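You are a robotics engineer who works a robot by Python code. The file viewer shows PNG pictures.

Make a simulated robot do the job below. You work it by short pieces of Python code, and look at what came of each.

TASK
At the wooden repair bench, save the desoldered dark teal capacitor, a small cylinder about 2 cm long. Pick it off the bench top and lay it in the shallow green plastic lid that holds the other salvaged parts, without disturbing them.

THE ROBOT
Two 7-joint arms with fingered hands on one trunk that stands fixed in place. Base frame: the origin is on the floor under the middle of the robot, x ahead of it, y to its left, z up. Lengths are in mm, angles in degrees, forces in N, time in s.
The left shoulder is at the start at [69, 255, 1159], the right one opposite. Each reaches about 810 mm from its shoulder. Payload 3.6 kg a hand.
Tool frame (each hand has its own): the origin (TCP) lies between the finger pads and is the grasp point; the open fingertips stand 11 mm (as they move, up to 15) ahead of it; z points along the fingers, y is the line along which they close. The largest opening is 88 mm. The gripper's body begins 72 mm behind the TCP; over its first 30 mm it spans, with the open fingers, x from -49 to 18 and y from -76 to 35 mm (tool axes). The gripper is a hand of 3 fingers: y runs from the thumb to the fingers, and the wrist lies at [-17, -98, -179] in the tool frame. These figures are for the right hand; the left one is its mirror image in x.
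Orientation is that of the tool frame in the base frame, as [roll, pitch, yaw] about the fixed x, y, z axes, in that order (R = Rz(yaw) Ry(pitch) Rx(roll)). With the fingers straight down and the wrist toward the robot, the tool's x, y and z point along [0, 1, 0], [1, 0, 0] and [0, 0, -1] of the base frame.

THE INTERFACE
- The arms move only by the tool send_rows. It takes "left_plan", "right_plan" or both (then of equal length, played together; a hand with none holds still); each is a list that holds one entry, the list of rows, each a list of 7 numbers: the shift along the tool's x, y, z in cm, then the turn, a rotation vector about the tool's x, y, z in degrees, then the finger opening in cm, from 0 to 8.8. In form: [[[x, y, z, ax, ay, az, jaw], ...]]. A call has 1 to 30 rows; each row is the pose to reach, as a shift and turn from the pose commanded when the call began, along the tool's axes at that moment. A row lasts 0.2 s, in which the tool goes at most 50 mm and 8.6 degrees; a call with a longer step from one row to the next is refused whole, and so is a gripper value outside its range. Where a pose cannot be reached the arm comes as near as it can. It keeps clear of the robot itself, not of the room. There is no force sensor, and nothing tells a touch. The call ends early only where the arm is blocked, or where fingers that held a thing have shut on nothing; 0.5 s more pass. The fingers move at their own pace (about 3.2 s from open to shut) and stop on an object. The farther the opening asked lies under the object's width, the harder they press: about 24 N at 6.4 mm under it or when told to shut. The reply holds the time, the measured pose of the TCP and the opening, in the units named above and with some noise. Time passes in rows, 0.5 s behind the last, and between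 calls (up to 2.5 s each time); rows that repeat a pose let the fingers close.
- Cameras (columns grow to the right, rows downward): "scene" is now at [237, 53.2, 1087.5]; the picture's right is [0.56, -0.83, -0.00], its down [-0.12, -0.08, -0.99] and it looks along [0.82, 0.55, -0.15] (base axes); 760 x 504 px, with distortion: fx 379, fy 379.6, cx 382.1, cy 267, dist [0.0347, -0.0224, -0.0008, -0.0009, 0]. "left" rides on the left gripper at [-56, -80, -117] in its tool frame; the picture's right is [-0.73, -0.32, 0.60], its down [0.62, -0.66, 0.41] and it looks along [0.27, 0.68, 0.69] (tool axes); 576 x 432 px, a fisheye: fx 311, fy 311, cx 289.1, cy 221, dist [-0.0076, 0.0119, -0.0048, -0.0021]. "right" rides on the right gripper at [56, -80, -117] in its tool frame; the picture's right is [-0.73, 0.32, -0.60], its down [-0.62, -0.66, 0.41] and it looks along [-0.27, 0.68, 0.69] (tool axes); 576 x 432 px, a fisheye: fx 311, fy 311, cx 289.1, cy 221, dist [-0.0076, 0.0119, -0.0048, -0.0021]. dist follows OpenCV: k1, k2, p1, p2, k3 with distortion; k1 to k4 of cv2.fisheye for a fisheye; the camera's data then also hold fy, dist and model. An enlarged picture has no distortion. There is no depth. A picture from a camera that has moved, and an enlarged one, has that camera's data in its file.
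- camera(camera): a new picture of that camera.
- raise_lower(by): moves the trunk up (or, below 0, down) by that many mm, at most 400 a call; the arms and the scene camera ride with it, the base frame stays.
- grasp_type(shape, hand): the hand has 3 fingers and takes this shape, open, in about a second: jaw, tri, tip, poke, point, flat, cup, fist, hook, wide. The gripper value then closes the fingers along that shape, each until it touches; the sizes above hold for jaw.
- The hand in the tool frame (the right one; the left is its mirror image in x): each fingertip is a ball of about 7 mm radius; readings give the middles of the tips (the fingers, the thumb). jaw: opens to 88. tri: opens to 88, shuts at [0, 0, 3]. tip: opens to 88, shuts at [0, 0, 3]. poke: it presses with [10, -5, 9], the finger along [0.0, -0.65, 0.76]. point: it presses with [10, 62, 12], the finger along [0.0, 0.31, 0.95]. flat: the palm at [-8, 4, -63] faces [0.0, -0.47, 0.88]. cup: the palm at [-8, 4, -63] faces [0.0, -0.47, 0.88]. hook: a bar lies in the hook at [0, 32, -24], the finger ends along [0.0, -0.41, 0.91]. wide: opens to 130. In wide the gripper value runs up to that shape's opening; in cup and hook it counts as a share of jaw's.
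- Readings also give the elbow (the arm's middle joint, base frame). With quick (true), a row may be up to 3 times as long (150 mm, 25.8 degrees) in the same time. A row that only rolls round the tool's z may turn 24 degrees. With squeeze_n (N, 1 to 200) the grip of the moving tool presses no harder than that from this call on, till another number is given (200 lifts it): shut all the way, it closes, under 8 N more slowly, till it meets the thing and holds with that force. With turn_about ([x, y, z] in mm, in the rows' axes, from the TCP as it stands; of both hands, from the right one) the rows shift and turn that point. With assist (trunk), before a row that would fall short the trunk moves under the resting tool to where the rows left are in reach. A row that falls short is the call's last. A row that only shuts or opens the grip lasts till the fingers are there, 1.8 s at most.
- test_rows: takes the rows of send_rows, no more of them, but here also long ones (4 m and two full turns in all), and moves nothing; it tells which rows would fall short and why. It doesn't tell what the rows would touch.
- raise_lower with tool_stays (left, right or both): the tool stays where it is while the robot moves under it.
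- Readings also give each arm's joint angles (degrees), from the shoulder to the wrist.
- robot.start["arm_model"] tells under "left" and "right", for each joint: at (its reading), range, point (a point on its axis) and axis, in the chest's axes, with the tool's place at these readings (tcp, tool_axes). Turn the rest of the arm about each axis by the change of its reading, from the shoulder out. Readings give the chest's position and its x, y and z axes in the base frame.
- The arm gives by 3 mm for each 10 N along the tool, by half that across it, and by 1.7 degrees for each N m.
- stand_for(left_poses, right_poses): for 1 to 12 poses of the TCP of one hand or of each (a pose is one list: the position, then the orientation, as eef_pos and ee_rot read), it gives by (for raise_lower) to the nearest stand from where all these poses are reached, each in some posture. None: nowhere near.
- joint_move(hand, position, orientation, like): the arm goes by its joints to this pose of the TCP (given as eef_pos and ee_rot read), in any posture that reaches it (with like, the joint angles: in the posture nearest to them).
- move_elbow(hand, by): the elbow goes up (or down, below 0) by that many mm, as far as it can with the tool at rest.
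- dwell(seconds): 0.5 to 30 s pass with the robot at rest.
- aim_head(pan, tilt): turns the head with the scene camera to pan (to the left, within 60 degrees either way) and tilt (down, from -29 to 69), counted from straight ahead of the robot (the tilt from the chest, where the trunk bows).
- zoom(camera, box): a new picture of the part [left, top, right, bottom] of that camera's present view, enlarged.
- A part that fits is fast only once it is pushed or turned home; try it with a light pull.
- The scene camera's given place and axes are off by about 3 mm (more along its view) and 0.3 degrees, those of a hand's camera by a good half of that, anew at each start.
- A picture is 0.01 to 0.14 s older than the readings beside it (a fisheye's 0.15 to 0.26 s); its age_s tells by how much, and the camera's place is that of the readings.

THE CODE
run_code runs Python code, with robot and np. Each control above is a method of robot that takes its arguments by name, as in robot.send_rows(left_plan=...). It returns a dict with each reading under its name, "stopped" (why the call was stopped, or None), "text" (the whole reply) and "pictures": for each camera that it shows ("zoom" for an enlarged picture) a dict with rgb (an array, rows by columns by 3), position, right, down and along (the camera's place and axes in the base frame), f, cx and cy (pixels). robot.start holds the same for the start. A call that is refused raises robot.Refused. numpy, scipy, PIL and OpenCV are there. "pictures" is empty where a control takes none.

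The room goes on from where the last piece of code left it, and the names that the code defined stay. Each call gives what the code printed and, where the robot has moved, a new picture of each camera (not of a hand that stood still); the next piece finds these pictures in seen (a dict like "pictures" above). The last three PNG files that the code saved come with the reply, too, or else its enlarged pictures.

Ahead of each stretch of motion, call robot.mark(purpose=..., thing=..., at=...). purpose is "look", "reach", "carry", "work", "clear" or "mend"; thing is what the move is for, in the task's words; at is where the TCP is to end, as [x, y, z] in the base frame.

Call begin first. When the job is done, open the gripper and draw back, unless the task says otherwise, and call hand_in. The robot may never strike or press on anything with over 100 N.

Request:
begin()

```text
The code runs in /workdir/runs/start0.
clock: 0.0
left_eef_pos: [321.6, 465.8, 1085.0]
left_ee_rot: [-179.8, 0.1, 90.0]
left_opening: 87.8
left_shape: jaw
left_fingertips: [[-10.4, 51.3, 2.8], [9.5, 51.3, 3.0], [-0.5, -51.1, 1.1]]
left_joint angles: [-7.9, 62.9, 62.7, 133.3, 82.8, -106.2, 19.1]
left_elbow: [49.8, 545.8, 1040.9]
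right_eef_pos: [453.7, 15.0, 1143.7]
right_ee_rot: [-179.8, 0.1, 90.0]
right_opening: 87.8
right_shape: jaw
right_fingertips: [[9.8, 51.8, 3.5], [-10.0, 51.2, 3.4], [0.6, -50.6, 0.7]]
right_joint angles: [119.8, 11.9, -81.9, 104.8, -102.6, 98.3, -89.0]
right_elbow: [357.4, -286.1, 1280.3]
trunk travel left (down, up): [-303.0, 454.0]
chest position: [52.1, 1.8, 1161.6]
chest axes: [[0.9915, 0.0, -0.1302], [-0.0002, 1.0, -0.0013], [0.1302, 0.0013, 0.9915]]
head pan, tilt: [34.0, 8.4]
at 0 s; pictures: scene, right, left
```

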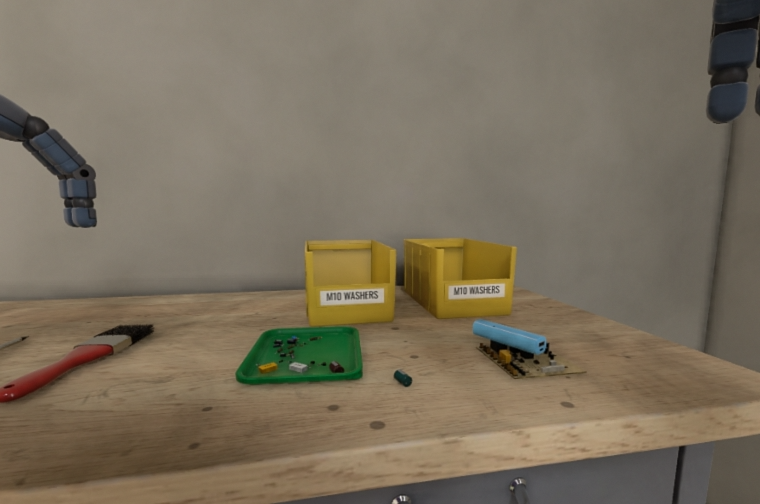

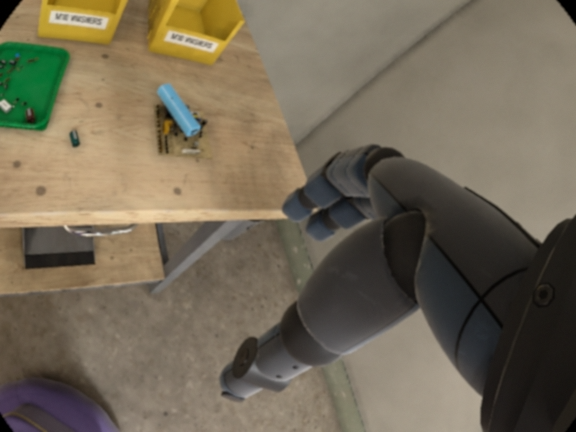

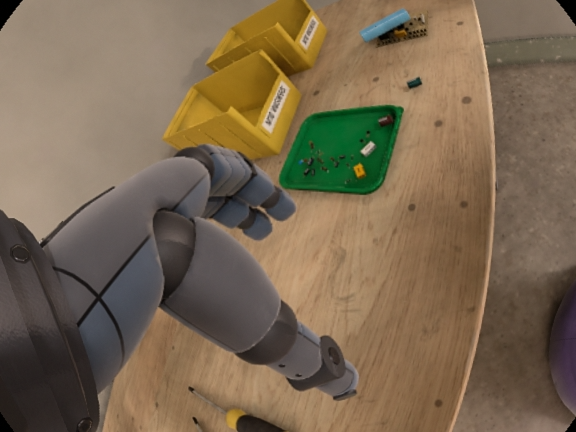

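```python
import numpy as np, cv2
from PIL import Image
print(robot.start.keys())
for k,v in robot.start['pictures'].items():
    print(k,{a:b for a,b in v.items() if a!='rgb'})
print(robot.start['arm_model'])
z1=robot.zoom(camera='scene',box=[372,355,436,400])
z2=robot.zoom(camera='scene',box=[225,300,425,410])
z3=robot.zoom(camera='left',box=[270,60,440,200])
for z in (z1,z2,z3):
    print(z['text'],{a:b for a,b in z['pictures']['zoom'].items() if a!='rgb'}, z['pictures']['zoom']['rgb'].shape)
```

```text
dict_keys(['stopped', 'text', 'clock', 'left_eef_pos', 'left_ee_rot', 'left_opening', 'left_shape', 'left_fingertips', 'left_joint angles', 'left_elbow', 'right_eef_pos', 'right_ee_rot', 'right_opening', 'right_shape', 'right_fingertips', 'right_joint angles', 'right_elbow', 'trunk travel left (down, up)', 'chest position', 'chest axes', 'head pan, tilt', 'pictures', 'arm_model'])
scene {'position': array([ 237. ,   53.2, 1087.5]), 'right': array([ 5.588e-01, -8.293e-01, -4.000e-04]), 'down': array([-0.1234, -0.0826, -0.9889]), 'along': array([ 0.8201,  0.5526, -0.1485]), 'f': 379.0, 'cx': 382.1, 'cy': 267.0, 'fy': 379.6, 'dist': array([ 0.0347, -0.0224, -0.0008, -0.0009,  0.    ]), 'model': 'radial', 'age_s': 0.038}
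right {'position': array([ 374.2,   69.9, 1260.5]), 'right': array([ 0.319 , -0.7344,  0.5991]), 'down': array([-0.6654, -0.6237, -0.4102]), 'along': array([ 0.6749, -0.2678, -0.6876]), 'f': 311.0, 'cx': 289.1, 'cy': 221.0, 'fy': 311.0, 'dist': array([-0.0076,  0.0119, -0.0048, -0.0021]), 'model': 'fisheye', 'age_s': 0.225}
left {'position': array([ 240.4,  408.1, 1201.6]), 'right': array([-0.3191, -0.7356, -0.5976]), 'down': array([-0.6657,  0.6228, -0.4111]), 'along': array([ 0.6746,  0.2667, -0.6884]), 'f': 311.0, 'cx': 289.1, 'cy': 221.0, 'fy': 311.0, 'dist': array([-0.0076,  0.0119, -0.0048, -0.0021]), 'model': 'fisheye', 'age_s': 0.189}
{'left': {'at': [-7.85, 62.86, 62.68, 133.28, 82.79, -106.23, 19.14], 'range': [[-66.0, 170.0], [-23.0, 147.0], [-147.0, 147.0], [2.0, 144.0], [-164.0, 164.0], [-115.0, 115.0], [-172.0, 172.0]], 'point': [[16.7, 185.1, 0.8], [16.7, 253.1, 0.9], [11.0, 336.4, -41.3], [13.9, 542.7, -118.7], [65.3, 540.6, -36.9], [153.5, 478.7, 126.7], [192.1, 478.7, 87.5]], 'axis': [[0.0002, -1.0, -0.0013], [0.991, 0.0003, -0.1339], [0.0612, -0.8904, 0.451], [0.8258, -0.2086, -0.524], [-0.4501, 0.3161, -0.8352], [-0.2334, -0.9444, -0.2316], [-0.7018, -0.0012, 0.7124]], 'slides': [False, False, False, False, False, False, False], 'tcp': [274.0, 462.2, -37.9], 'tool_axes': [[-0.0002, 1.0, 0.0016], [0.9913, 0.0, 0.1317], [0.1317, 0.0016, -0.9913]]}, 'right': {'at': [119.84, 11.92, -81.93, 104.82, -102.64, 98.29, -89.04], 'range': [[-66.0, 170.0], [-23.0, 147.0], [-147.0, 147.0], [2.0, 144.0], [-164.0, 164.0], [-115.0, 115.0], [-172.0, 172.0]], 'point': [[16.8, -188.1, 0.3], [16.8, -256.1, 0.2], [96.1, -275.5, 46.0], [284.3, -292.5, 159.3], [298.5, -199.9, 183.3], [276.3, -6.2, 201.4], [314.9, -6.1, 162.2]], 'axis': [[0.0002, -1.0, -0.0013], [0.4999, 0.0012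, -0.8661], [0.8474, -0.2071, 0.4888], [-0.52, -0.1385, 0.8428], [-0.1135, 0.9892, 0.0926], [-0.7122, -0.016, -0.7018], [0.7018, 0.0014, -0.7123]], 'slides': [False, False, False, False, False, False, False], 'tcp': [396.8, 10.8, 37.0], 'tool_axes': [[-0.0005, 1.0, 0.0015], [0.9913, 0.0003, 0.1318], [0.1318, 0.0015, -0.9913]]}}
11.30 times; it has an f, cx and cy of its own {'position': array([ 237. ,   53.2, 1087.5]), 'right': array([ 5.588e-01, -8.293e-01, -4.000e-04]), 'down': array([-0.1234, -0.0826, -0.9889]), 'along': array([ 0.8201,  0.5526, -0.1485]), 'f': 4283.9, 'cx': 132.9, 'cy': -991.9, 'age_s': 0.038} (505, 760, 3)
3.82 times; it has an f, cx and cy of its own {'position': array([ 237. ,   53.2, 1087.5]), 'right': array([ 5.588e-01, -8.293e-01, -4.000e-04]), 'down': array([-0.1234, -0.0826, -0.9889]), 'along': array([ 0.8201,  0.5526, -0.1485]), 'f': 1448.1, 'cx': 596.2, 'cy': -82.2, 'age_s': 0.038} (505, 760, 3)
2.82 times; it has an f, cx and cy of its own {'position': array([ 240.4,  408.1, 1201.6]), 'right': array([-0.3191, -0.7356, -0.5976]), 'down': array([-0.6657,  0.6228, -0.4111]), 'along': array([ 0.6746,  0.2667, -0.6884]), 'f': 877.6, 'cx': 59.4, 'cy': 593.1, 'age_s': 0.189} (576, 576, 3)
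at 0 s; pictures: 002_zoom.png, 003_zoom.png, 004_zoom.png
```

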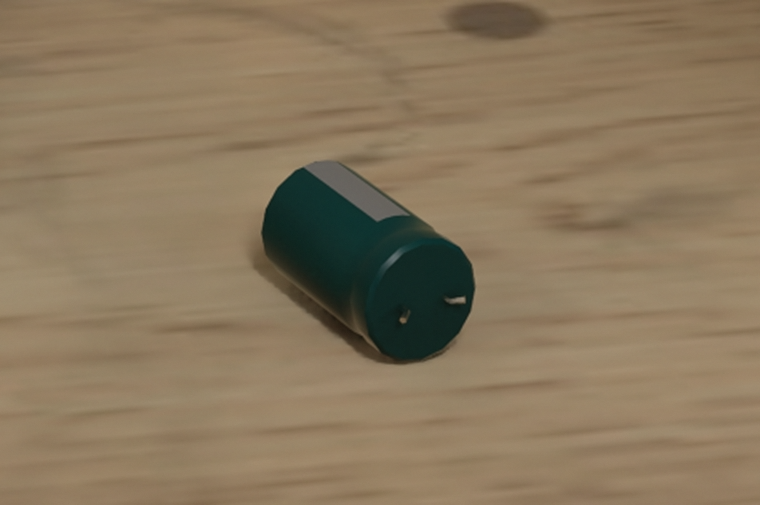

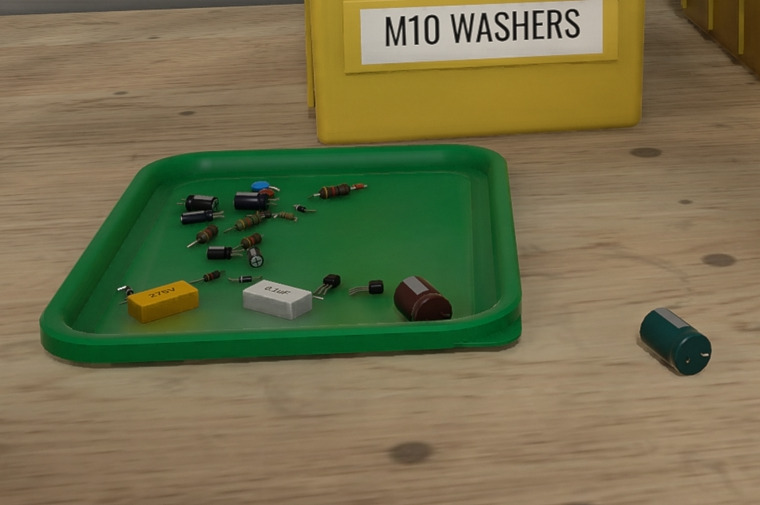

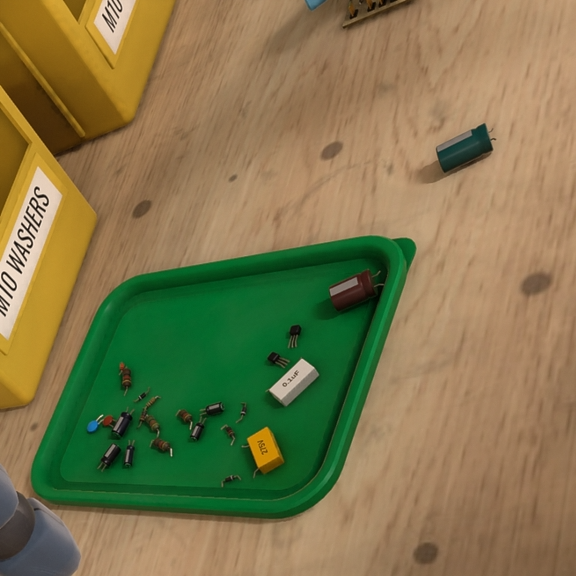

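```python
z4=robot.zoom(camera='left',box=[395,63,435,103])
z5=robot.zoom(camera='right',box=[54,118,94,158])
z6=robot.zoom(camera='right',box=[0,30,140,200])
for z in (z4,z5,z6):
    print(z['text'],{a:b for a,b in z['pictures']['zoom'].items() if a!='rgb'}, z['pictures']['zoom']['rgb'].shape)
```

```text
6.91 times; it has an f, cx and cy of its own {'position': array([ 240.4,  408.1, 1201.6]), 'right': array([-0.3191, -0.7356, -0.5976]), 'down': array([-0.6657,  0.6228, -0.4111]), 'along': array([ 0.6746,  0.2667, -0.6884]), 'f': 2148.7, 'cx': -718.8, 'cy': 1390.4, 'age_s': 0.189} (576, 576, 3)
6.91 times; it has an f, cx and cy of its own {'position': array([ 374.2,   69.9, 1260.5]), 'right': array([ 0.319 , -0.7344,  0.5991]), 'down': array([-0.6654, -0.6237, -0.4102]), 'along': array([ 0.6749, -0.2678, -0.6876]), 'f': 2148.7, 'cx': 2150.2, 'cy': 1012.1, 'age_s': 0.225} (576, 576, 3)
0.89 times; it has an f, cx and cy of its own {'position': array([ 374.2,   69.9, 1260.5]), 'right': array([ 0.319 , -0.7344,  0.5991]), 'down': array([-0.6654, -0.6237, -0.4102]), 'along': array([ 0.6749, -0.2678, -0.6876]), 'f': 278.1, 'cx': 596.2, 'cy': 596.2, 'age_s': 0.225} (576, 576, 3)
at 0 s; pictures: 005_zoom.png, 006_zoom.png, 007_zoom.png
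```

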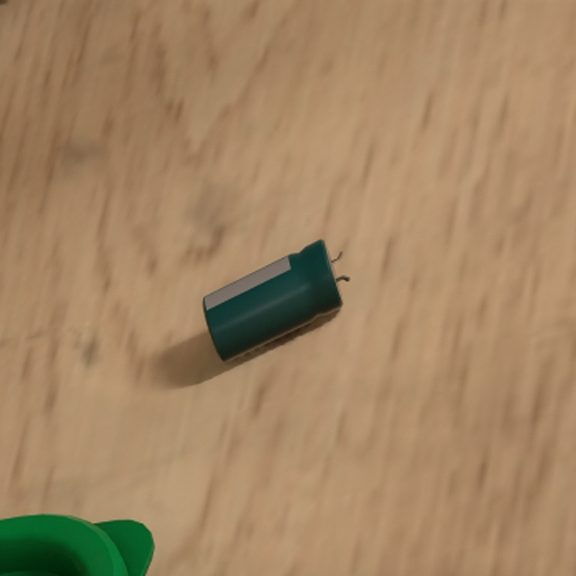

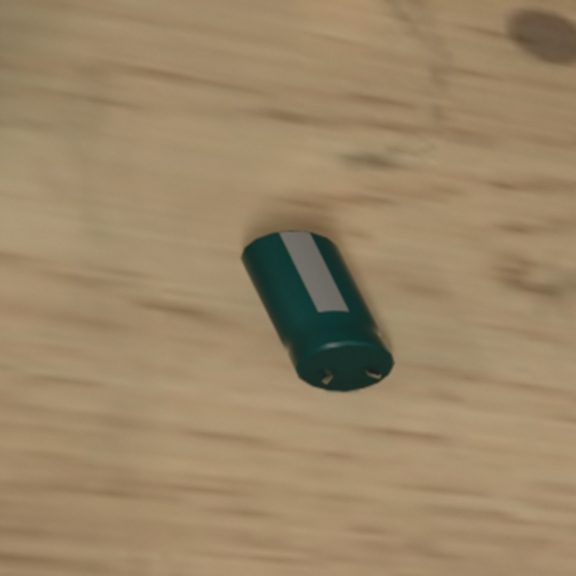

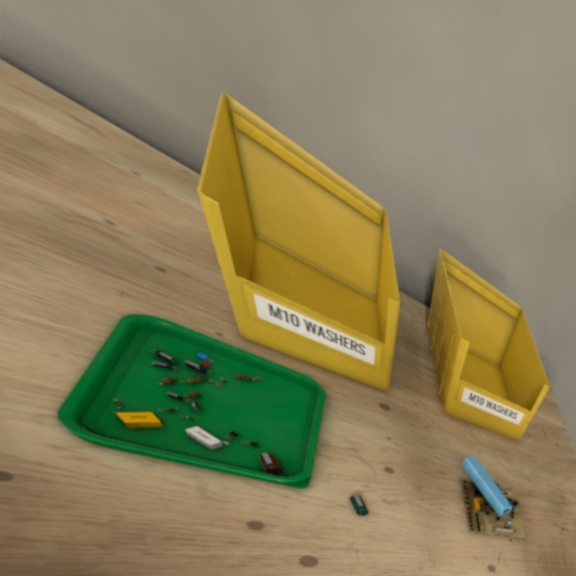

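```python
from scipy.spatial.transform import Rotation as Rot
def P(z): return z['pictures']['zoom'] if 'pictures' in z else z
def ray(c,u,v):
    c=P(c)
    if c.get('model') is None or 'dist' not in c:
        x,y=(u-c['cx'])/c['f'],(v-c['cy'])/c['f']
    else:
        K=np.array([[c['f'],0,c['cx']],[0,c['fy'],c['cy']],[0,0,1]])
        pt=np.array([[[u,v]]],float)
        if c['model']=='fisheye': x,y=cv2.fisheye.undistortPoints(pt,K,np.array(c['dist']))[0,0]
        else: x,y=cv2.undistortPoints(pt,K,np.array(c['dist']))[0,0]
    d=x*np.array(c['right'])+y*np.array(c['down'])+np.array(c['along'])
    return np.array(c['position'],float),d/np.linalg.norm(d)
def proj(c,X):
    c=P(c); X=np.atleast_2d(X)-c['position']
    Y=np.stack([X@c['right'],X@c['down'],X@c['along']],1)
    if c.get('model') is None or 'dist' not in c:
        return np.stack([c['f']*Y[:,0]/Y[:,2]+c['cx'],c['f']*Y[:,1]/Y[:,2]+c['cy']],1)
    K=np.array([[c['f'],0,c['cx']],[0,c['fy'],c['cy']],[0,0,1]])
    if c['model']=='fisheye': return cv2.fisheye.projectPoints(Y[None],np.zeros(3),np.zeros(3),K,np.array(c['dist']))[0][0]
    return cv2.projectPoints(Y,np.zeros(3),np.zeros(3),K,np.array(c['dist']))[0][:,0]
def tri(obs):
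    A=np.zeros((3,3));b=np.zeros(3);R=[ray(*o) for o in obs]
    for o,d in R:
        M=np.eye(3)-np.outer(d,d);A+=M;b+=M@o
    X=np.linalg.solve(A,b)
    return X.round(1),[round(float(np.linalg.norm(np.cross(X-o,d))),1) for o,d in R]
def onz(c,u,v,z):
    o,d=ray(c,u,v); return (o+d*(z-o[2])/d[2]).round(1)
print('stripe near-left',tri([(z1,377,221),(z4,291,269),(z5,318,311)]))
print('stripe near-right',tri([(z1,410,214),(z4,287,256),(z5,349,310)]))
print('stripe far-left',tri([(z1,304,167),(z4,207,310),(z5,279,233)]))
print('stripe far-right',tri([(z1,335,161),(z4,204,298),(z5,309,232)]))
print('lead L',tri([(z1,407,311),(z4,337,280),(z5,325,372)]))
print('lead R',tri([(z1,446,300),(z4,332,261),(z5,367,371)]))
print('knot1',tri([(z1,497,20),(z3,331,150),(z5,546,36)]))
print('knot1',tri([(z2,718,260),(z3,331,150),(z6,389,470)]))
print('knot2',tri([(z2,409,453),(z3,536,284),(z6,309,562)]))
print('knot2b',tri([(z2,409,453),(z3,536,284),(z6,256,525)]))
print('knot3',tri([(z2,645,152),(z3,141,209),(z6,384,398)]))
print('white',tri([(z2,278,292),(z3,293,381),(z6,204,436)]))
print('blue',tri([(z2,260,186),(z3,92,426),(z6,202,356)]))
print('yellow',tri([(z2,163,293),(z3,263,448),(z6,139,417)]))
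```

```text
stripe near-left (array([576.6, 253.2, 910.7]), [1.2, 0.9, 1.4])
stripe near-right (array([580.1, 251.5, 910.6]), [1.2, 0.8, 1.4])
stripe far-left (array([583.6, 265.9, 910.6]), [1.2, 0.8, 1.4])
stripe far-right (array([586.9, 264.3, 910.4]), [1.2, 0.8, 1.4])
lead L (array([572.9, 248.1, 904.4]), [1.2, 0.8, 1.4])
lead R (array([577.2, 245.7, 904.5]), [1.3, 0.9, 1.1])
knot1 (array([655. , 283.7, 898.5]), [1.4, 0.9, 1.4])
knot1 (array([655.2, 283.7, 898.4]), [1.5, 0.9, 1.3])
knot2 (array([503.7, 270.2, 885.8]), [20.8, 10.7, 28.3])
knot2b (array([497.9, 286.1, 898.2]), [1.3, 1.1, 1.8])
knot3 (array([747. , 371.5, 900.1]), [4.4, 4.7, 8.5])
white (array([539.5, 377.3, 904.7]), [0.8, 1.2, 1.9])
blue (array([615.3, 466.3, 901.2]), [1.4, 0.8, 1.6])
yellow (array([518.9, 406.3, 905.1]), [1.0, 1.1, 1.9])
at 0 s; pictures: none, as the robot has not moved
```

```python
def topview(c,z,x0,x1,y0,y1,s=2,grid=20):
    c=P(c)
    xs=np.arange(x1,x0,-1/s); ys=np.arange(y1,y0,-1/s)
    X,Y=np.meshgrid(xs,ys,indexing='ij')
    uv=proj(c,np.stack([X.ravel(),Y.ravel(),np.full(X.size,z)],1)).reshape(*X.shape,2).astype(np.float32)
    im=cv2.remap(np.ascontiguousarray(c['rgb']),uv[...,0],uv[...,1],cv2.INTER_LINEAR)
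    ov=im.copy()
    for x in range(int(np.ceil(x0/grid))*grid,int(x1),grid):
        r=int((x1-x)*s); cv2.line(ov,(0,r),(im.shape[1],r),(255,255,255),1)
    for y in range(int(np.ceil(y0/grid))*grid,int(y1),grid):
        r=int((y1-y)*s); cv2.line(ov,(r,0),(r,im.shape[0]),(255,255,255),1)
    im=cv2.addWeighted(im,0.75,ov,0.25,0)
    for x in range(int(np.ceil(x0/grid))*grid,int(x1),grid):
        cv2.putText(im,str(x),(0,int((x1-x)*s)),0,0.35,(0,0,255),1)
    for y in range(int(np.ceil(y0/grid))*grid,int(y1),grid):
        cv2.putText(im,str(y),(int((y1-y)*s),10),0,0.35,(0,0,255),1)
    return im
Image.fromarray(topview(z3,900,460,720,220,520,3)).save('t1.png')
Image.fromarray(topview(robot.start['pictures']['left'],898.4,250,900,0,800,1.2,50)).save('t2.png')
Image.fromarray(topview(robot.start['pictures']['right'],898.4,250,900,-150,650,1.2,50)).save('t3.png')
```

```text
at 0 s; pictures: t1.png, t2.png, t3.png
```

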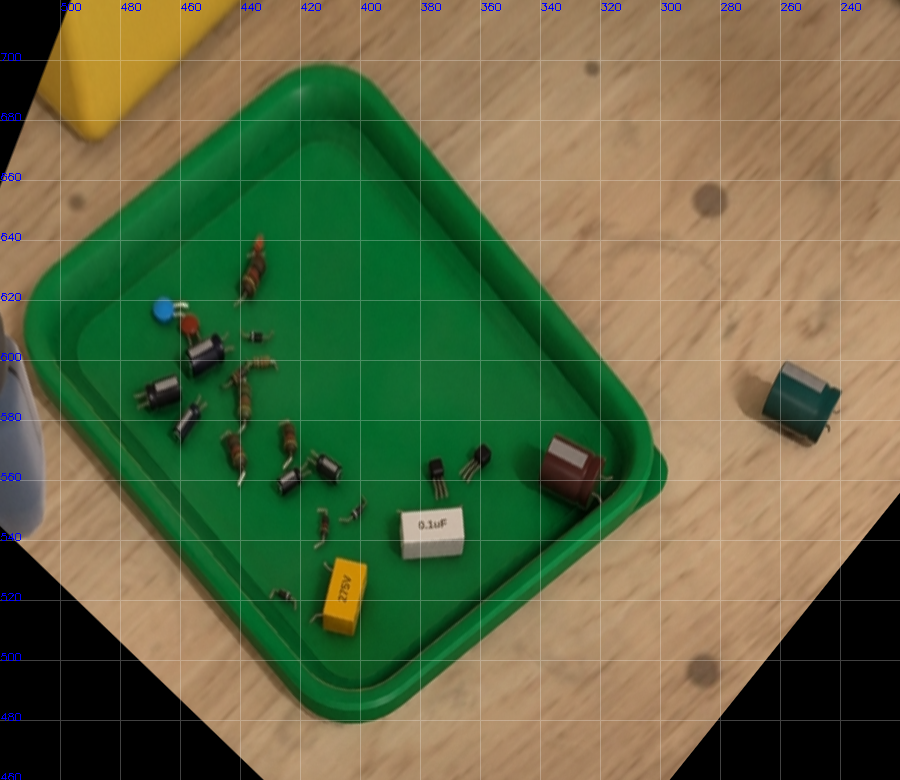

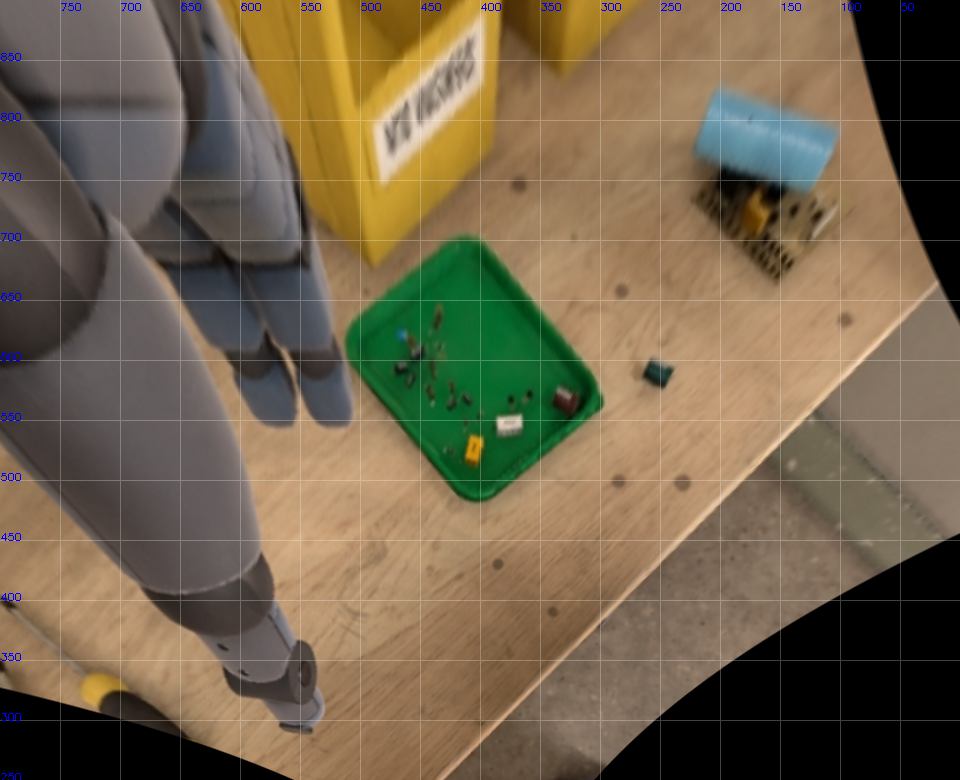

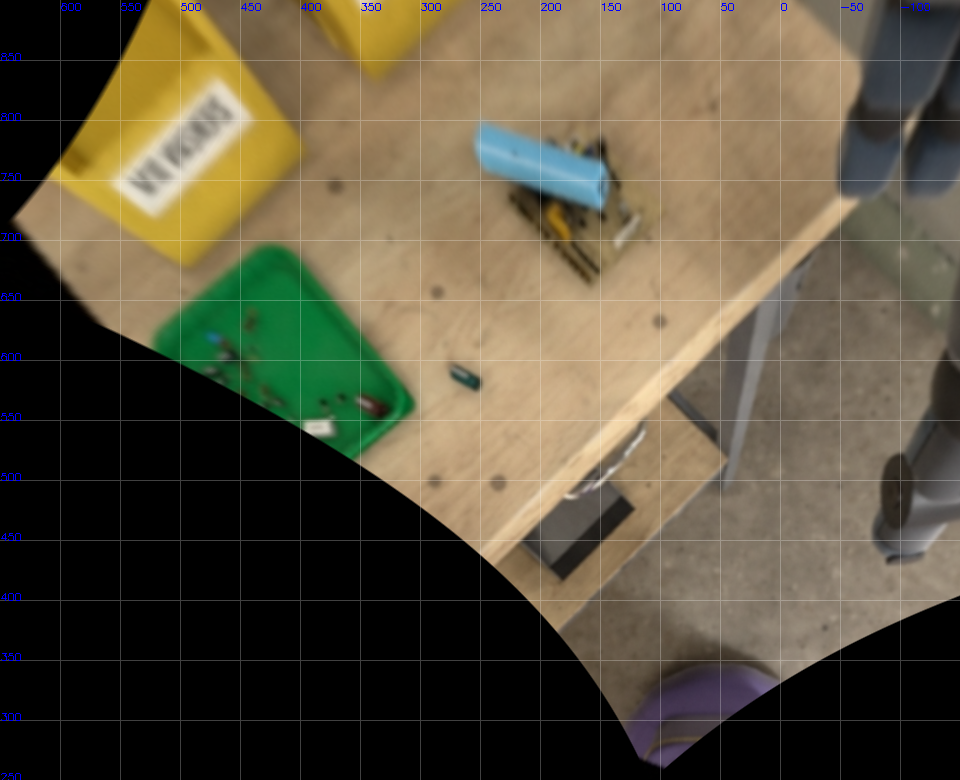

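```python
z7=robot.zoom(camera='scene',box=[280,345,370,395])
z8=robot.zoom(camera='left',box=[350,100,410,165])
z9=robot.zoom(camera='scene',box=[20,130,140,240])
```

```text
at 0 s; pictures: 008_zoom.png, 009_zoom.png, 010_zoom.png
```

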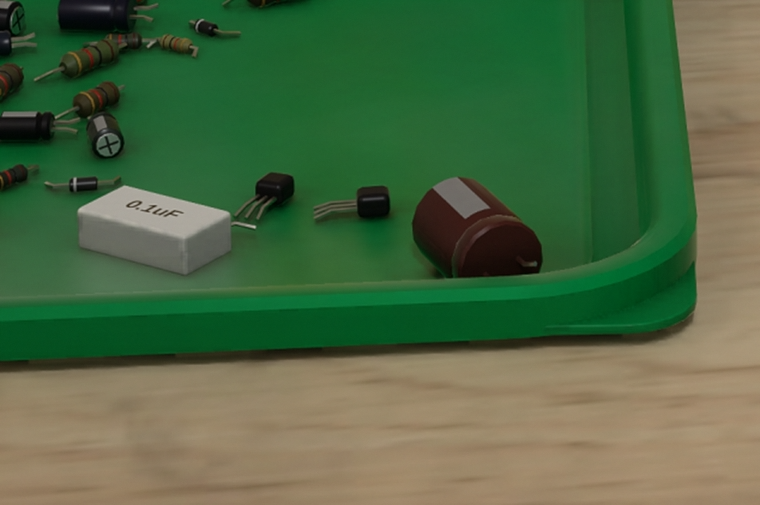

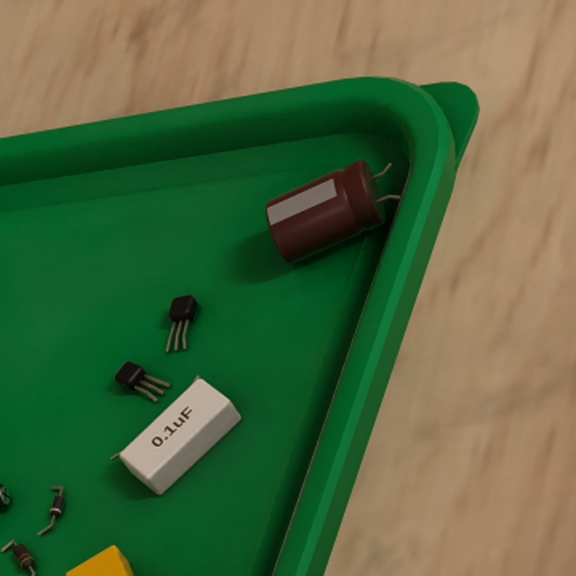

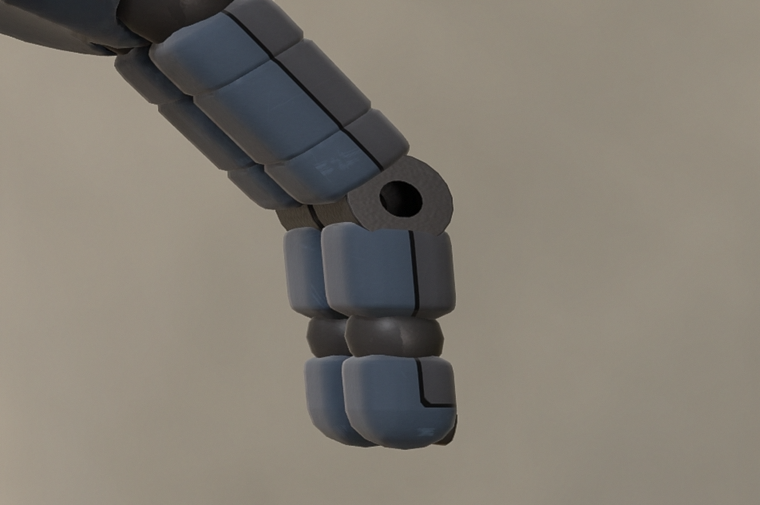

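```python
print('box bottom',tri([(z7,186,275),(z8,242,418)]),tri([(z7,79,247),(z8,160,495)]))
print('knot (same 2 cams)',tri([(z2,718,260),(z3,331,150)]),tri([(z2,409,453),(z3,536,284)]),tri([(z2,645,152),(z3,141,209)]))
print('lead',tri([(z7,314,219),(z8,186,349)]))
from scipy.optimize import least_squares
def capmask(c):
    im=P(c)['rgb'].astype(int)
    m=((im[...,1]-im[...,0])>4)&((im[...,2]-im[...,0])>-4)&((im[...,1]-im[...,2])<16)
    m=cv2.morphologyEx(m.astype(np.uint8),cv2.MORPH_OPEN,np.ones((3,3),np.uint8))
    n,l,st,_=cv2.connectedComponentsWithStats(m)
    k=1+np.argmax(st[1:,4]); pts=np.argwhere(l==k)[:,::-1]
    return pts
def cyl(p,n=48):
    x,y,z,h,r,L=p[:6]; a=np.array([np.cos(np.radians(h)),np.sin(np.radians(h)),0]); b=np.array([-a[1],a[0],0]); t=np.linspace(0,2*np.pi,n,endpoint=False)
    ring=r*(np.outer(np.cos(t),b)+np.outer(np.sin(t),[0,0,1]))
    return np.vstack([[x,y,z]+ring+a*L/2,[x,y,z]+ring-a*L/2])
D=np.stack([np.cos(np.linspace(0,2*np.pi,36,endpoint=False)),np.sin(np.linspace(0,2*np.pi,36,endpoint=False))],1)
for c in (z1,z4,z5):
    S=(capmask(c)@D.T).max(0)
    f=lambda q:(proj(c,cyl([q[0],q[1],904.6,q[2],q[3],q[4]]))@D.T).max(0)-S
    r=least_squares(f,[580,256,61,6.2,20],loss='soft_l1');print(r.x.round(2),np.abs(r.fun).mean().round(2))

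def Rm(rot): return Rot.from_euler('xyz',rot,degrees=True)
cmd={'p':np.array(robot.start['left_eef_pos'],float),'R':Rm(robot.start['left_ee_rot'])}
def rows_of(poses):
    out=[]
    for p,R,o in poses:
        out.append([*(cmd['R'].inv().apply(np.array(p)-cmd['p'])/10),*(cmd['R'].inv()*R).as_rotvec(degrees=True),o/10])
    return [[[float(v) for v in r] for r in out]]
Rg=Rm([180,0,61.5])
print(Rg.as_matrix().round(3))
t=robot.test_rows(left_plan=rows_of([([580,256,960],Rg,30),([580,256,911],Rg,30),([592,320,965],Rg,30),([604,391,912],Rg,30),([604,391,960],Rg,30),([540,400,1060],Rg,30)]))
print(t['text'])
```

```text
box bottom (array([534.8, 366.4, 899.7]), [0.6, 0.6]) (array([533.3, 386.1, 899.5]), [0.6, 0.6])
knot (same 2 cams) (array([654.1, 283.3, 898.3]), [1.0, 1.0]) (array([496.7, 285.4, 898.2]), [0.6, 0.6]) (array([742.8, 368.5, 897.9]), [0.9, 0.9])
lead (array([558.1, 364.5, 900. ]), [0.6, 0.6])
[577.65 255.33  62.17   5.61  21.02] 1.87
[580.63 255.27  64.38   4.93  20.45] 1.31
[581.48 257.76  61.51   5.75  20.6 ] 0.39
[[ 0.477  0.879  0.   ]
 [ 0.879 -0.477 -0.   ]
 [ 0.     0.    -1.   ]]
every row is in reach
left fingertips at the last pose, as now bent (base frame): [[579.0, 365.0, 1059.0], [589.0, 383.0, 1059.0], [495.0, 422.0, 1061.0]]
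at 0 s; pictures: scene
```

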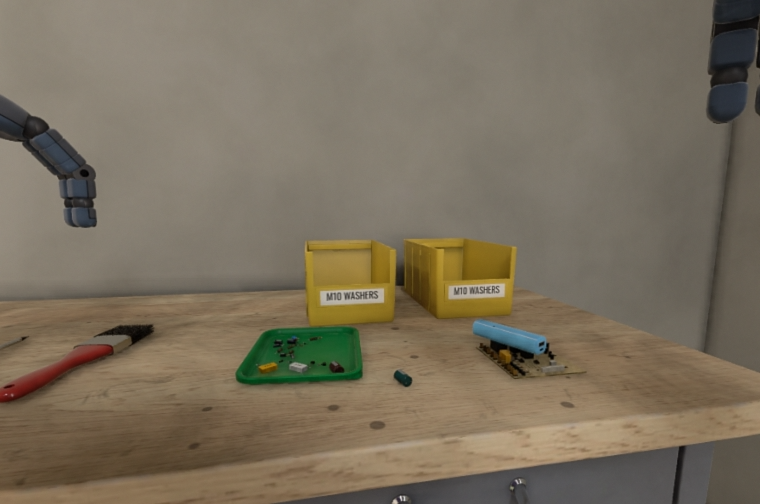

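```python
from scipy.spatial.transform import Slerp
from math import comb
def bez(ctrl,s):
    ctrl=np.array(ctrl,float);n=len(ctrl)-1
    return sum(comb(n,i)*s**i*(1-s)**(n-i)*ctrl[i] for i in range(n+1))
def path(ctrl,R1,o0,o1,n,ofrac=0.8):
    ctrl=[cmd['p']]+list(ctrl)
    ss=np.linspace(0,1,400); pts=np.array([bez(ctrl,s) for s in ss]); L=np.r_[0,np.cumsum(np.linalg.norm(np.diff(pts,axis=0),axis=1))]
    sl=Slerp([0,1],Rot.concatenate([cmd['R'],R1])); out=[]
    for i in range(1,n+1):
        t=i/n; e=3*t*t-2*t**3
        s=np.interp(e*L[-1],L,ss)
        out.append((bez(ctrl,s),sl(min(1,e)),o0+(o1-o0)*min(1,t/ofrac)))
    return out
def go(poses,**kw):
    r=robot.send_rows(left_plan=rows_of(poses),**kw)
    cmd['p']=np.array(poses[-1][0],float);cmd['R']=poses[-1][1]
    print('stopped',r['stopped']);print(r['text']);return r
hover=[580,256.3,942]
ps=path([[480,340,1050],[580,256.3,1010],hover],Rg,88,28,15)
print(robot.test_rows(left_plan=rows_of(ps))['text'])
robot.mark(purpose='reach',thing='dark teal capacitor',at=[580,256.3,912])
r1=go(ps)
```

```text
every row is in reach
left fingertips at the last pose, as now bent (base frame): [[620.0, 222.0, 941.0], [629.0, 239.0, 941.0], [535.0, 279.0, 943.0]]
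stopped None
clock: 4.0
left_eef_pos: [578.9, 256.8, 943.3]
left_ee_rot: [-180.0, -0.2, 61.5]
left_opening: 27.7
left_shape: jaw
left_fingertips: [[-10.3, 20.8, 3.5], [10.0, 20.9, 2.5], [0.7, -21.9, 2.9]]
left_joint angles: [-53.2, 134.8, 41.0, 99.3, 90.7, -26.0, 25.3]
left_elbow: [283.9, 459.2, 1254.2]
right_eef_pos: [453.3, 14.9, 1143.4]
right_ee_rot: [-179.8, 0.1, 90.0]
right_opening: 87.8
right_shape: jaw
right_fingertips: [[9.8, 51.8, 3.5], [-10.0, 51.2, 3.4], [0.6, -50.6, 0.7]]
right_joint angles: [119.9, 11.8, -81.9, 104.9, -102.5, 98.4, -88.9]
right_elbow: [357.6, -289.2, 1284.9]
left joints allow a turn about the tool's z of: [0.0, 0.0]
trunk travel left (down, up): [-303.0, 454.0]
chest position: [53.8, 0.3, 1160.2]
chest axes: [[0.9914, -0.0001, -0.131], [0.0, 1.0, -0.0008], [0.131, 0.0008, 0.9914]]
head pan, tilt: [34.0, 8.4]
at 4 s; pictures: scene, left
```

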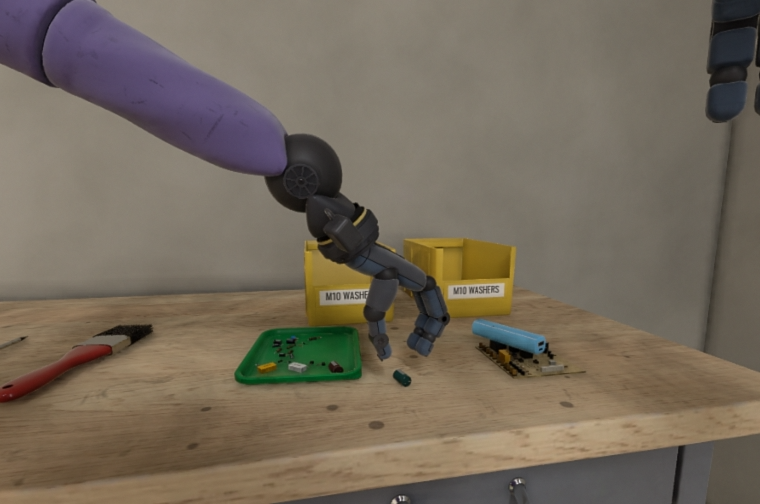

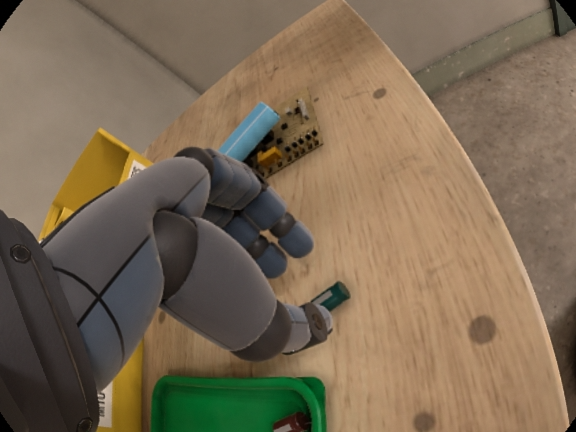

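```python
a1=robot.zoom(camera='scene',box=[350,315,460,395])
a2=robot.zoom(camera='left',box=[255,220,375,340])
a3=robot.zoom(camera='right',box=[35,95,115,175])
for z in (a1,a2,a3):
    print(z['text'],{a:b for a,b in z['pictures']['zoom'].items() if a!='rgb'})
```

```text
6.34 times; it has an f, cx and cy of its own {'position': array([ 237.9,   52.6, 1087.4]), 'right': array([ 0.5586, -0.8294, -0.0013]), 'down': array([-0.1243, -0.0821, -0.9888]), 'along': array([ 0.8201,  0.5525, -0.149 ]), 'f': 2402.3, 'cx': 234.9, 'cy': -303.5, 'age_s': 0.031}
4.44 times; it has an f, cx and cy of its own {'position': array([ 481.5,  244.2, 1059.2]), 'right': array([-0.6296, -0.4921, -0.6012]), 'down': array([-0.2866,  0.8664, -0.409 ]), 'along': array([ 0.7222, -0.0852, -0.6865]), 'f': 1380.4, 'cx': 161.4, 'cy': 4.1, 'age_s': 0.182}
3.51 times; it has an f, cx and cy of its own {'position': array([ 374. ,   69.9, 1260.3]), 'right': array([ 0.3195, -0.7339,  0.5994]), 'down': array([-0.6658, -0.624 , -0.4091]), 'along': array([ 0.6743, -0.2683, -0.6881]), 'f': 1090.7, 'cx': 1266.3, 'cy': 693.0, 'age_s': 0.218}
at 4 s; pictures: 016_zoom.png, 017_zoom.png, 018_zoom.png
```

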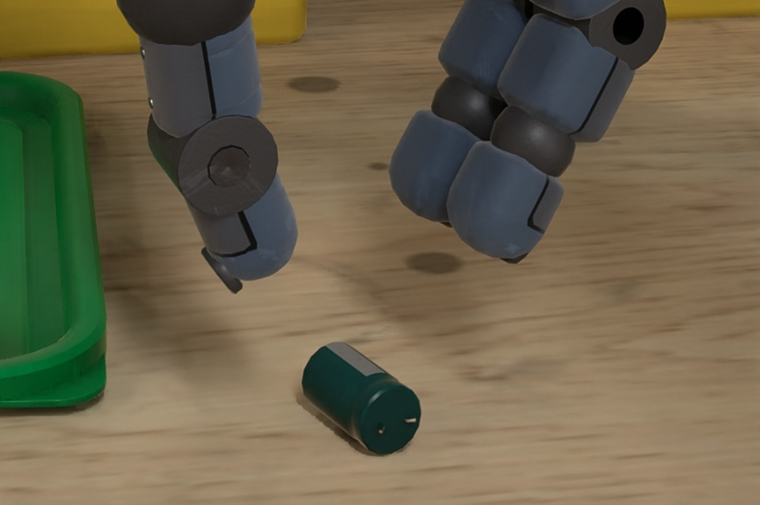

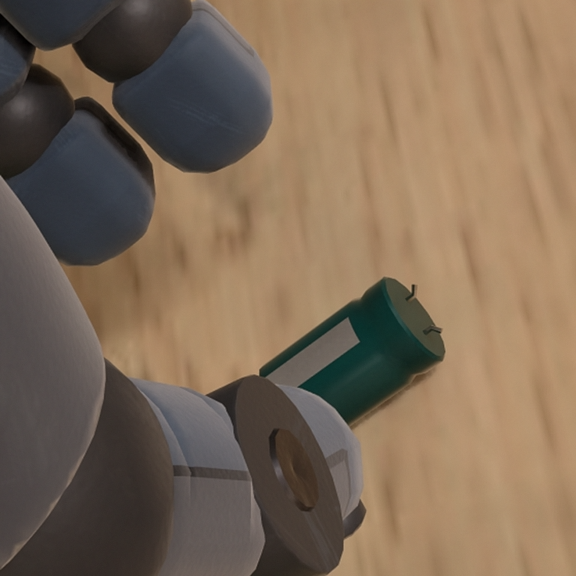

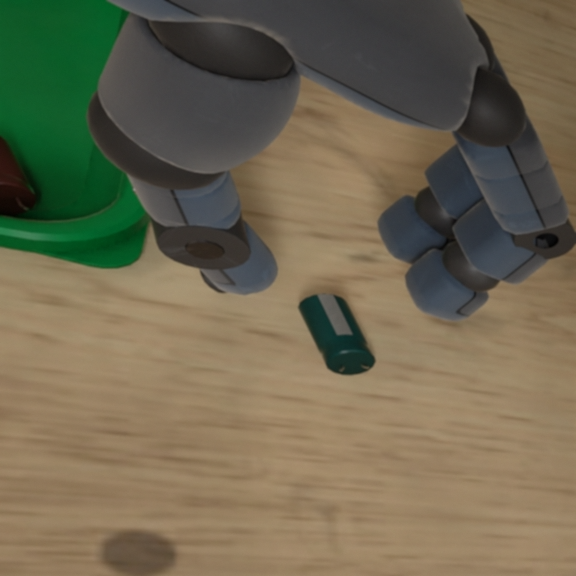

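```python
Rn=Rm(r1['left_ee_rot']);pn=np.array(r1['left_eef_pos'])
tips=pn+Rn.apply(np.array(r1['left_fingertips']));print(tips.round(1))
for c in (a1,a2,a3): print(proj(c,tips).round(0).tolist())
print('f near',tri([(a1,496,212),(a2,213,113),(a3,437,289)]))
print('f far',tri([(a1,435,177),(a2,97,208),(a3,407,234)]))
print('thumb',tri([(a1,251,234),(a2,303,447),(a3,247,265)]))
print('nail',tri([(a1,238,291),(a2,362,520),(a3,220,292)]))
print('stripe near-left',tri([(a1,363,376),(a2,360,341),(a3,337,335)]))
print('stripe near-right',tri([(a1,382,372),(a2,347,317),(a3,351,333)]))
print('lead L',tri([(a1,382,425),(a2,424,332),(a3,341,366)]))
print('lead R',tri([(a1,404,420),(a2,408,297),(a3,362,363)]))
print('left only',tri([(z4,291,269),(a2,360,341)]),tri([(z4,287,256),(a2,347,317)]),tri([(z4,337,280),(a2,424,332)]),tri([(z4,332,261),(a2,408,297)]))
# bundle with mount errors
obs={'snl':[(0,z1,377,221),(1,z4,291,269),(2,z5,318,311),(0,a1,363,376),(1,a2,360,341),(2,a3,337,335)],
'snr':[(0,z1,410,214),(1,z4,287,256),(2,z5,349,310),(0,a1,382,372),(1,a2,347,317),(2,a3,351,333)],
'sfl':[(0,z1,304,167),(1,z4,207,310),(2,z5,279,233)],
'sfr':[(0,z1,335,161),(1,z4,204,298),(2,z5,309,232)],
'lL':[(0,z1,407,311),(1,z4,337,280),(2,z5,325,372),(0,a1,382,425),(1,a2,424,332)],
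'lR':[(0,z1,446,300),(1,z4,332,261),(2,z5,367,371),(0,a1,404,420),(1,a2,408,297)],
'k1':[(0,z1,497,20),(1,z3,331,150),(2,z5,546,36)],
'k2':[(0,z2,409,453),(1,z3,536,284),(2,a3,138,553)],
'k3':[(0,z2,645,152),(1,z3,141,209)],
'b1':[(0,z7,186,275),(1,z8,242,418)],
'blue':[(0,z2,260,186),(1,z3,92,426),(2,z6,202,356)],
't0':[(0,a1,496,212),(1,a2,213,113),(2,a3,437,289)],
't1':[(0,a1,435,177),(1,a2,97,208),(2,a3,407,234)],
't2':[(0,a1,251,234),(1,a2,303,447),(2,a3,247,265)]}
names=list(obs)
def fix(c,e):
    c=dict(P(c));M=np.stack([c['right'],c['down'],c['along']],1)
    c['position']=c['position']+M@e[:3];M=M@Rot.from_rotvec(e[3:],degrees=True).as_matrix()
    c['right'],c['down'],c['along']=M.T;return c
sig=np.array([[2,2,3,.2,.2,.2],[1.1,1.1,1.7,.12,.12,.12],[1.1,1.1,1.7,.12,.12,.12]])
def res(q):
    E=q[:18].reshape(3,6);X=q[18:].reshape(-1,3);out=[(E/sig).ravel()]
    for n,x in zip(names,X):
        for k,c,u,v in obs[n]:
            o,d=ray(fix(c,E[k]),u,v);out.append(np.cross(x-o,d)/(0.7 if n[0]=='t' else 0.4))
        if n[0]=='t': out.append((x-tips[int(n[1])])/0.8)
    return np.concatenate(out)
q0=np.r_[np.zeros(18),np.concatenate([tri([o[1:] for o in obs[n]])[0] for n in names])]
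s=least_squares(res,q0);E=s.x[:18].reshape(3,6);print(E.round(2),s.cost)
for n,x in zip(names,s.x[18:].reshape(-1,3)):print(n,x.round(1))
```

```text
[[592.3 237.8 939.8]
 [602.  255.6 940.8]
 [560.  267.9 940.4]]
[[493.0, 199.0], [430.0, 157.0], [244.0, 216.0]]
[[206.0, 103.0], [76.0, 200.0], [266.0, 476.0]]
[[436.0, 291.0], [407.0, 231.0], [231.0, 258.0]]
f near (array([594.2, 238.6, 936.8]), [0.5, 0.8, 1.1])
f far (array([603. , 255.8, 937.1]), [0.6, 0.8, 1.2])
thumb (array([560.4, 265.2, 938.2]), [1.4, 1.6, 1.9])
nail (array([556.1, 267.5, 928.6]), [0.8, 0.8, 0.6])
stripe near-left (array([578.1, 254.5, 909.1]), [0.7, 0.8, 0.8])
stripe near-right (array([581.5, 252.9, 909.1]), [0.7, 0.9, 1.0])
lead L (array([574.5, 249.3, 902.7]), [0.4, 0.4, 0.7])
lead R (array([579. , 247. , 902.8]), [0.7, 0.9, 1.1])
left only (array([575.7, 253.2, 912. ]), [0.5, 0.5]) (array([578.9, 251.6, 912.1]), [0.5, 0.5]) (array([572. , 248.4, 906.1]), [0.6, 0.6]) (array([576.5, 245.8, 906.1]), [0.4, 0.4])
[[  7.64  16.28  29.67   1.93  -1.56  -2.87]
 [ -1.09  -4.63  -9.39  -0.31   0.36  -0.35]
 [-10.81  -6.38   8.34  -1.41  -0.6    1.28]] 3061.0333394331305
snl [569.7 250.5 921.2]
snr [572.7 248.9 921.3]
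sfl [576.5 262.2 921. ]
sfr [579.5 260.7 921. ]
lL [566.1 245.  915.3]
lR [569.9 242.8 915.7]
k1 [643.7 280.  910.6]
k2 [502.2 266.1 894.4]
k3 [727.5 365.  911.3]
b1 [538.6 359.8 900.5]
blue [618. 463. 902.]
t0 [590.3 238.2 941.8]
t1 [599.8 255.4 941.7]
t2 [559.3 265.3 940.9]
at 4 s; pictures: none, as the robot has not moved
```

```python
obs['k2']=[(0,z2,409,453),(1,z3,536,284)]
for k in ('t0','t1','t2'): obs['f'+k]=obs.pop(k)
obs.pop('ft2')
obs['nail']=[(0,a1,238,291),(1,a2,362,520),(2,a3,220,292)]
names=list(obs)
def res(q):
    E=q[:18].reshape(3,6);N=q[18:24].reshape(2,3);X=q[24:].reshape(-1,3);out=[(E/sig).ravel(),N.ravel()/0.6]
    for n,x in zip(names,X):
        for k,c,u,v in obs[n]:
            o,d=ray(fix(c,E[k]),u,v)
            if c is a1:o=o+N[0]
            if c is a2:o=o+N[1]
            out.append(np.cross(x-o,d)/(0.7 if n[0] in 'fn' else 0.3))
    return np.concatenate(out)
q0=np.r_[np.zeros(24),np.concatenate([tri([o[1:] for o in obs[n]])[0] for n in names])]
s=least_squares(res,q0);E=s.x[:18].reshape(3,6);print(E.round(2),s.x[18:24].round(2),s.cost)
for n,x in zip(names,s.x[24:].reshape(-1,3)):print(n,x.round(1),Rn.inv().apply(x-pn).round(1))
def overlay(c,pts,r,name):
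    im=np.ascontiguousarray(P(c)['rgb']).copy()
    for x,uv in zip(pts,proj(c,pts)):
        rr=r*P(c)['f']/((x-P(c)['position'])@P(c)['along'])
        cv2.circle(im,tuple(int(a) for a in uv),int(rr),(255,0,0),1);cv2.circle(im,tuple(int(a) for a in uv),2,(255,0,0),-1)
    Image.fromarray(im).save(name)
overlay(fix(a1,E[0]),tips,7,'o1.png');overlay(fix(a2,E[1]),tips,7,'o2.png')
tips0=np.array(robot.start['left_eef_pos'])+Rm(robot.start['left_ee_rot']).apply(np.array(robot.start['left_fingertips']))
overlay(fix(z9,E[0]),tips0,7,'o3.png')
```

```text
[[ 0.55 -0.77  0.67  0.11 -0.02 -0.06]
 [-0.23 -0.51  0.44 -0.06 -0.07 -0.03]
 [-0.19  0.31  0.66 -0.02  0.04 -0.03]] [ 0.15 -0.21 -0.05 -0.27 -0.34  0.02] 13.830570200108587
snl [577.2 253.3 911.1] [-4.   0.2 32.2]
snr [580.6 251.6 911. ] [-3.8  3.9 32.3]
sfl [584.2 265.9 911. ] [10.4  0.3 32.4]
sfr [587.5 264.3 910.8] [10.6  4.  32.5]
lL [573.7 248.2 904.7] [-10.2  -0.4  38.5]
lR [577.9 245.8 904.8] [-10.3   4.4  38.4]
k1 [655.6 283.7 898.9] [60.1 54.5 44.6]
k2 [497.8 285.9 898.8] [-13.2 -85.1  44.4]
k3 [743.9 369.2 898.8] [177.3  91.4  45.1]
b1 [535.7 366.9 900.4] [ 76.  -90.5  43.1]
blue [615.7 466.2 901.6] [201.5 -67.6  42.4]
ft0 [593.2 237.6 938.5] [-10.1  21.7   4.8]
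ft1 [601.8 254.5 939. ] [ 8.9 21.2  4.4]
nail [555.3 266.1 930.7] [ -3.2 -25.2  12.6]
at 4 s; pictures: o1.png, o2.png, o3.png
```

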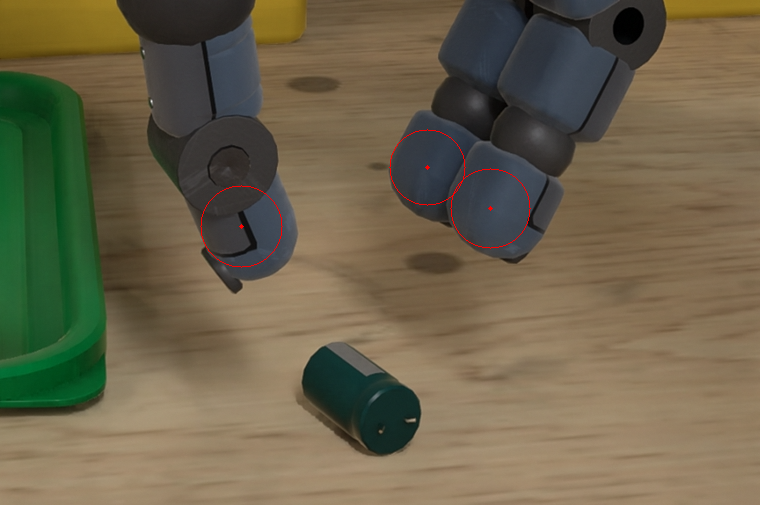

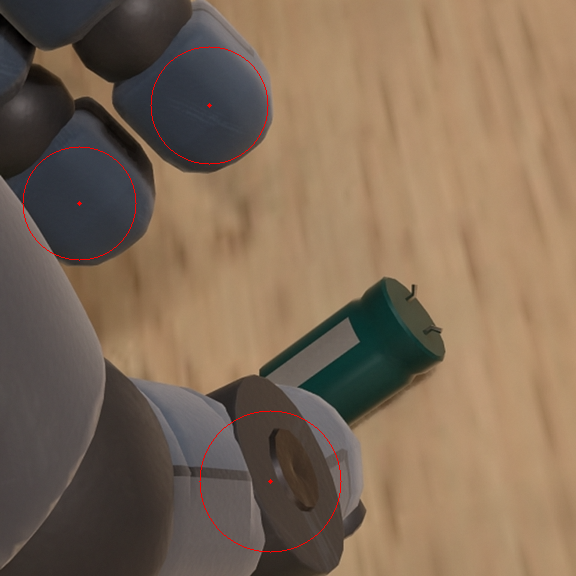

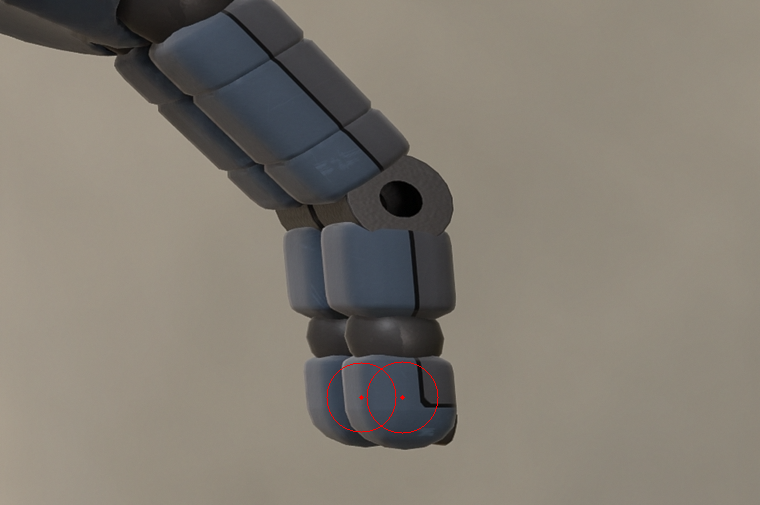

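```python
g=[581.3,255.8,911.0]
ps=path([[581.3,255.8,928],g],Rg,28,21,6,1.0)
t=robot.test_rows(left_plan=rows_of(ps+[([590,300,950],Rg,21),([604,391,945],Rg,21),([604,391,912],Rg,21)]));print(t['text'])
if 'every row is in reach' in t['text']:
    robot.mark(purpose='reach',thing='dark teal capacitor',at=g)
    r2=go(ps)
    b1=robot.zoom(camera='scene',box=[360,340,445,400])
    b2=robot.zoom(camera='left',box=[250,225,360,335])
    b3=robot.zoom(camera='right',box=[44,108,104,168])
```

```text
every row is in reach
left fingertips at the last pose, as now bent (base frame): [[618.0, 371.0, 911.0], [627.0, 388.0, 911.0], [584.0, 400.0, 912.0]]
stopped None
clock: 5.7
left_eef_pos: [580.4, 255.2, 913.1]
left_ee_rot: [-180.0, -0.2, 61.5]
left_opening: 21.3
left_shape: jaw
left_fingertips: [[-10.2, 17.5, 4.2], [10.0, 17.2, 3.7], [0.1, -19.1, 1.9]]
left_joint angles: [-56.8, 136.5, 39.6, 97.9, 85.7, -22.2, 29.7]
left_elbow: [295.5, 453.8, 1244.3]
right_eef_pos: [453.3, 14.9, 1143.4]
right_ee_rot: [-179.8, 0.1, 90.0]
right_opening: 87.8
right_shape: jaw
right_fingertips: [[9.8, 51.8, 3.5], [-10.0, 51.2, 3.4], [0.6, -50.6, 0.7]]
right_joint angles: [119.9, 11.8, -81.9, 104.9, -102.5, 98.4, -88.8]
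right_elbow: [357.6, -289.2, 1284.9]
left joints allow a turn about the tool's z of: [0.0, 0.0]
trunk travel left (down, up): [-303.0, 454.0]
chest position: [53.9, 0.3, 1160.2]
chest axes: [[0.9914, -0.0001, -0.1311], [0.0, 1.0, -0.0008], [0.1311, 0.0008, 0.9914]]
head pan, tilt: [34.0, 8.4]
at 6 s; pictures: scene, left, 021_zoom.png, 022_zoom.png, 023_zoom.png
```

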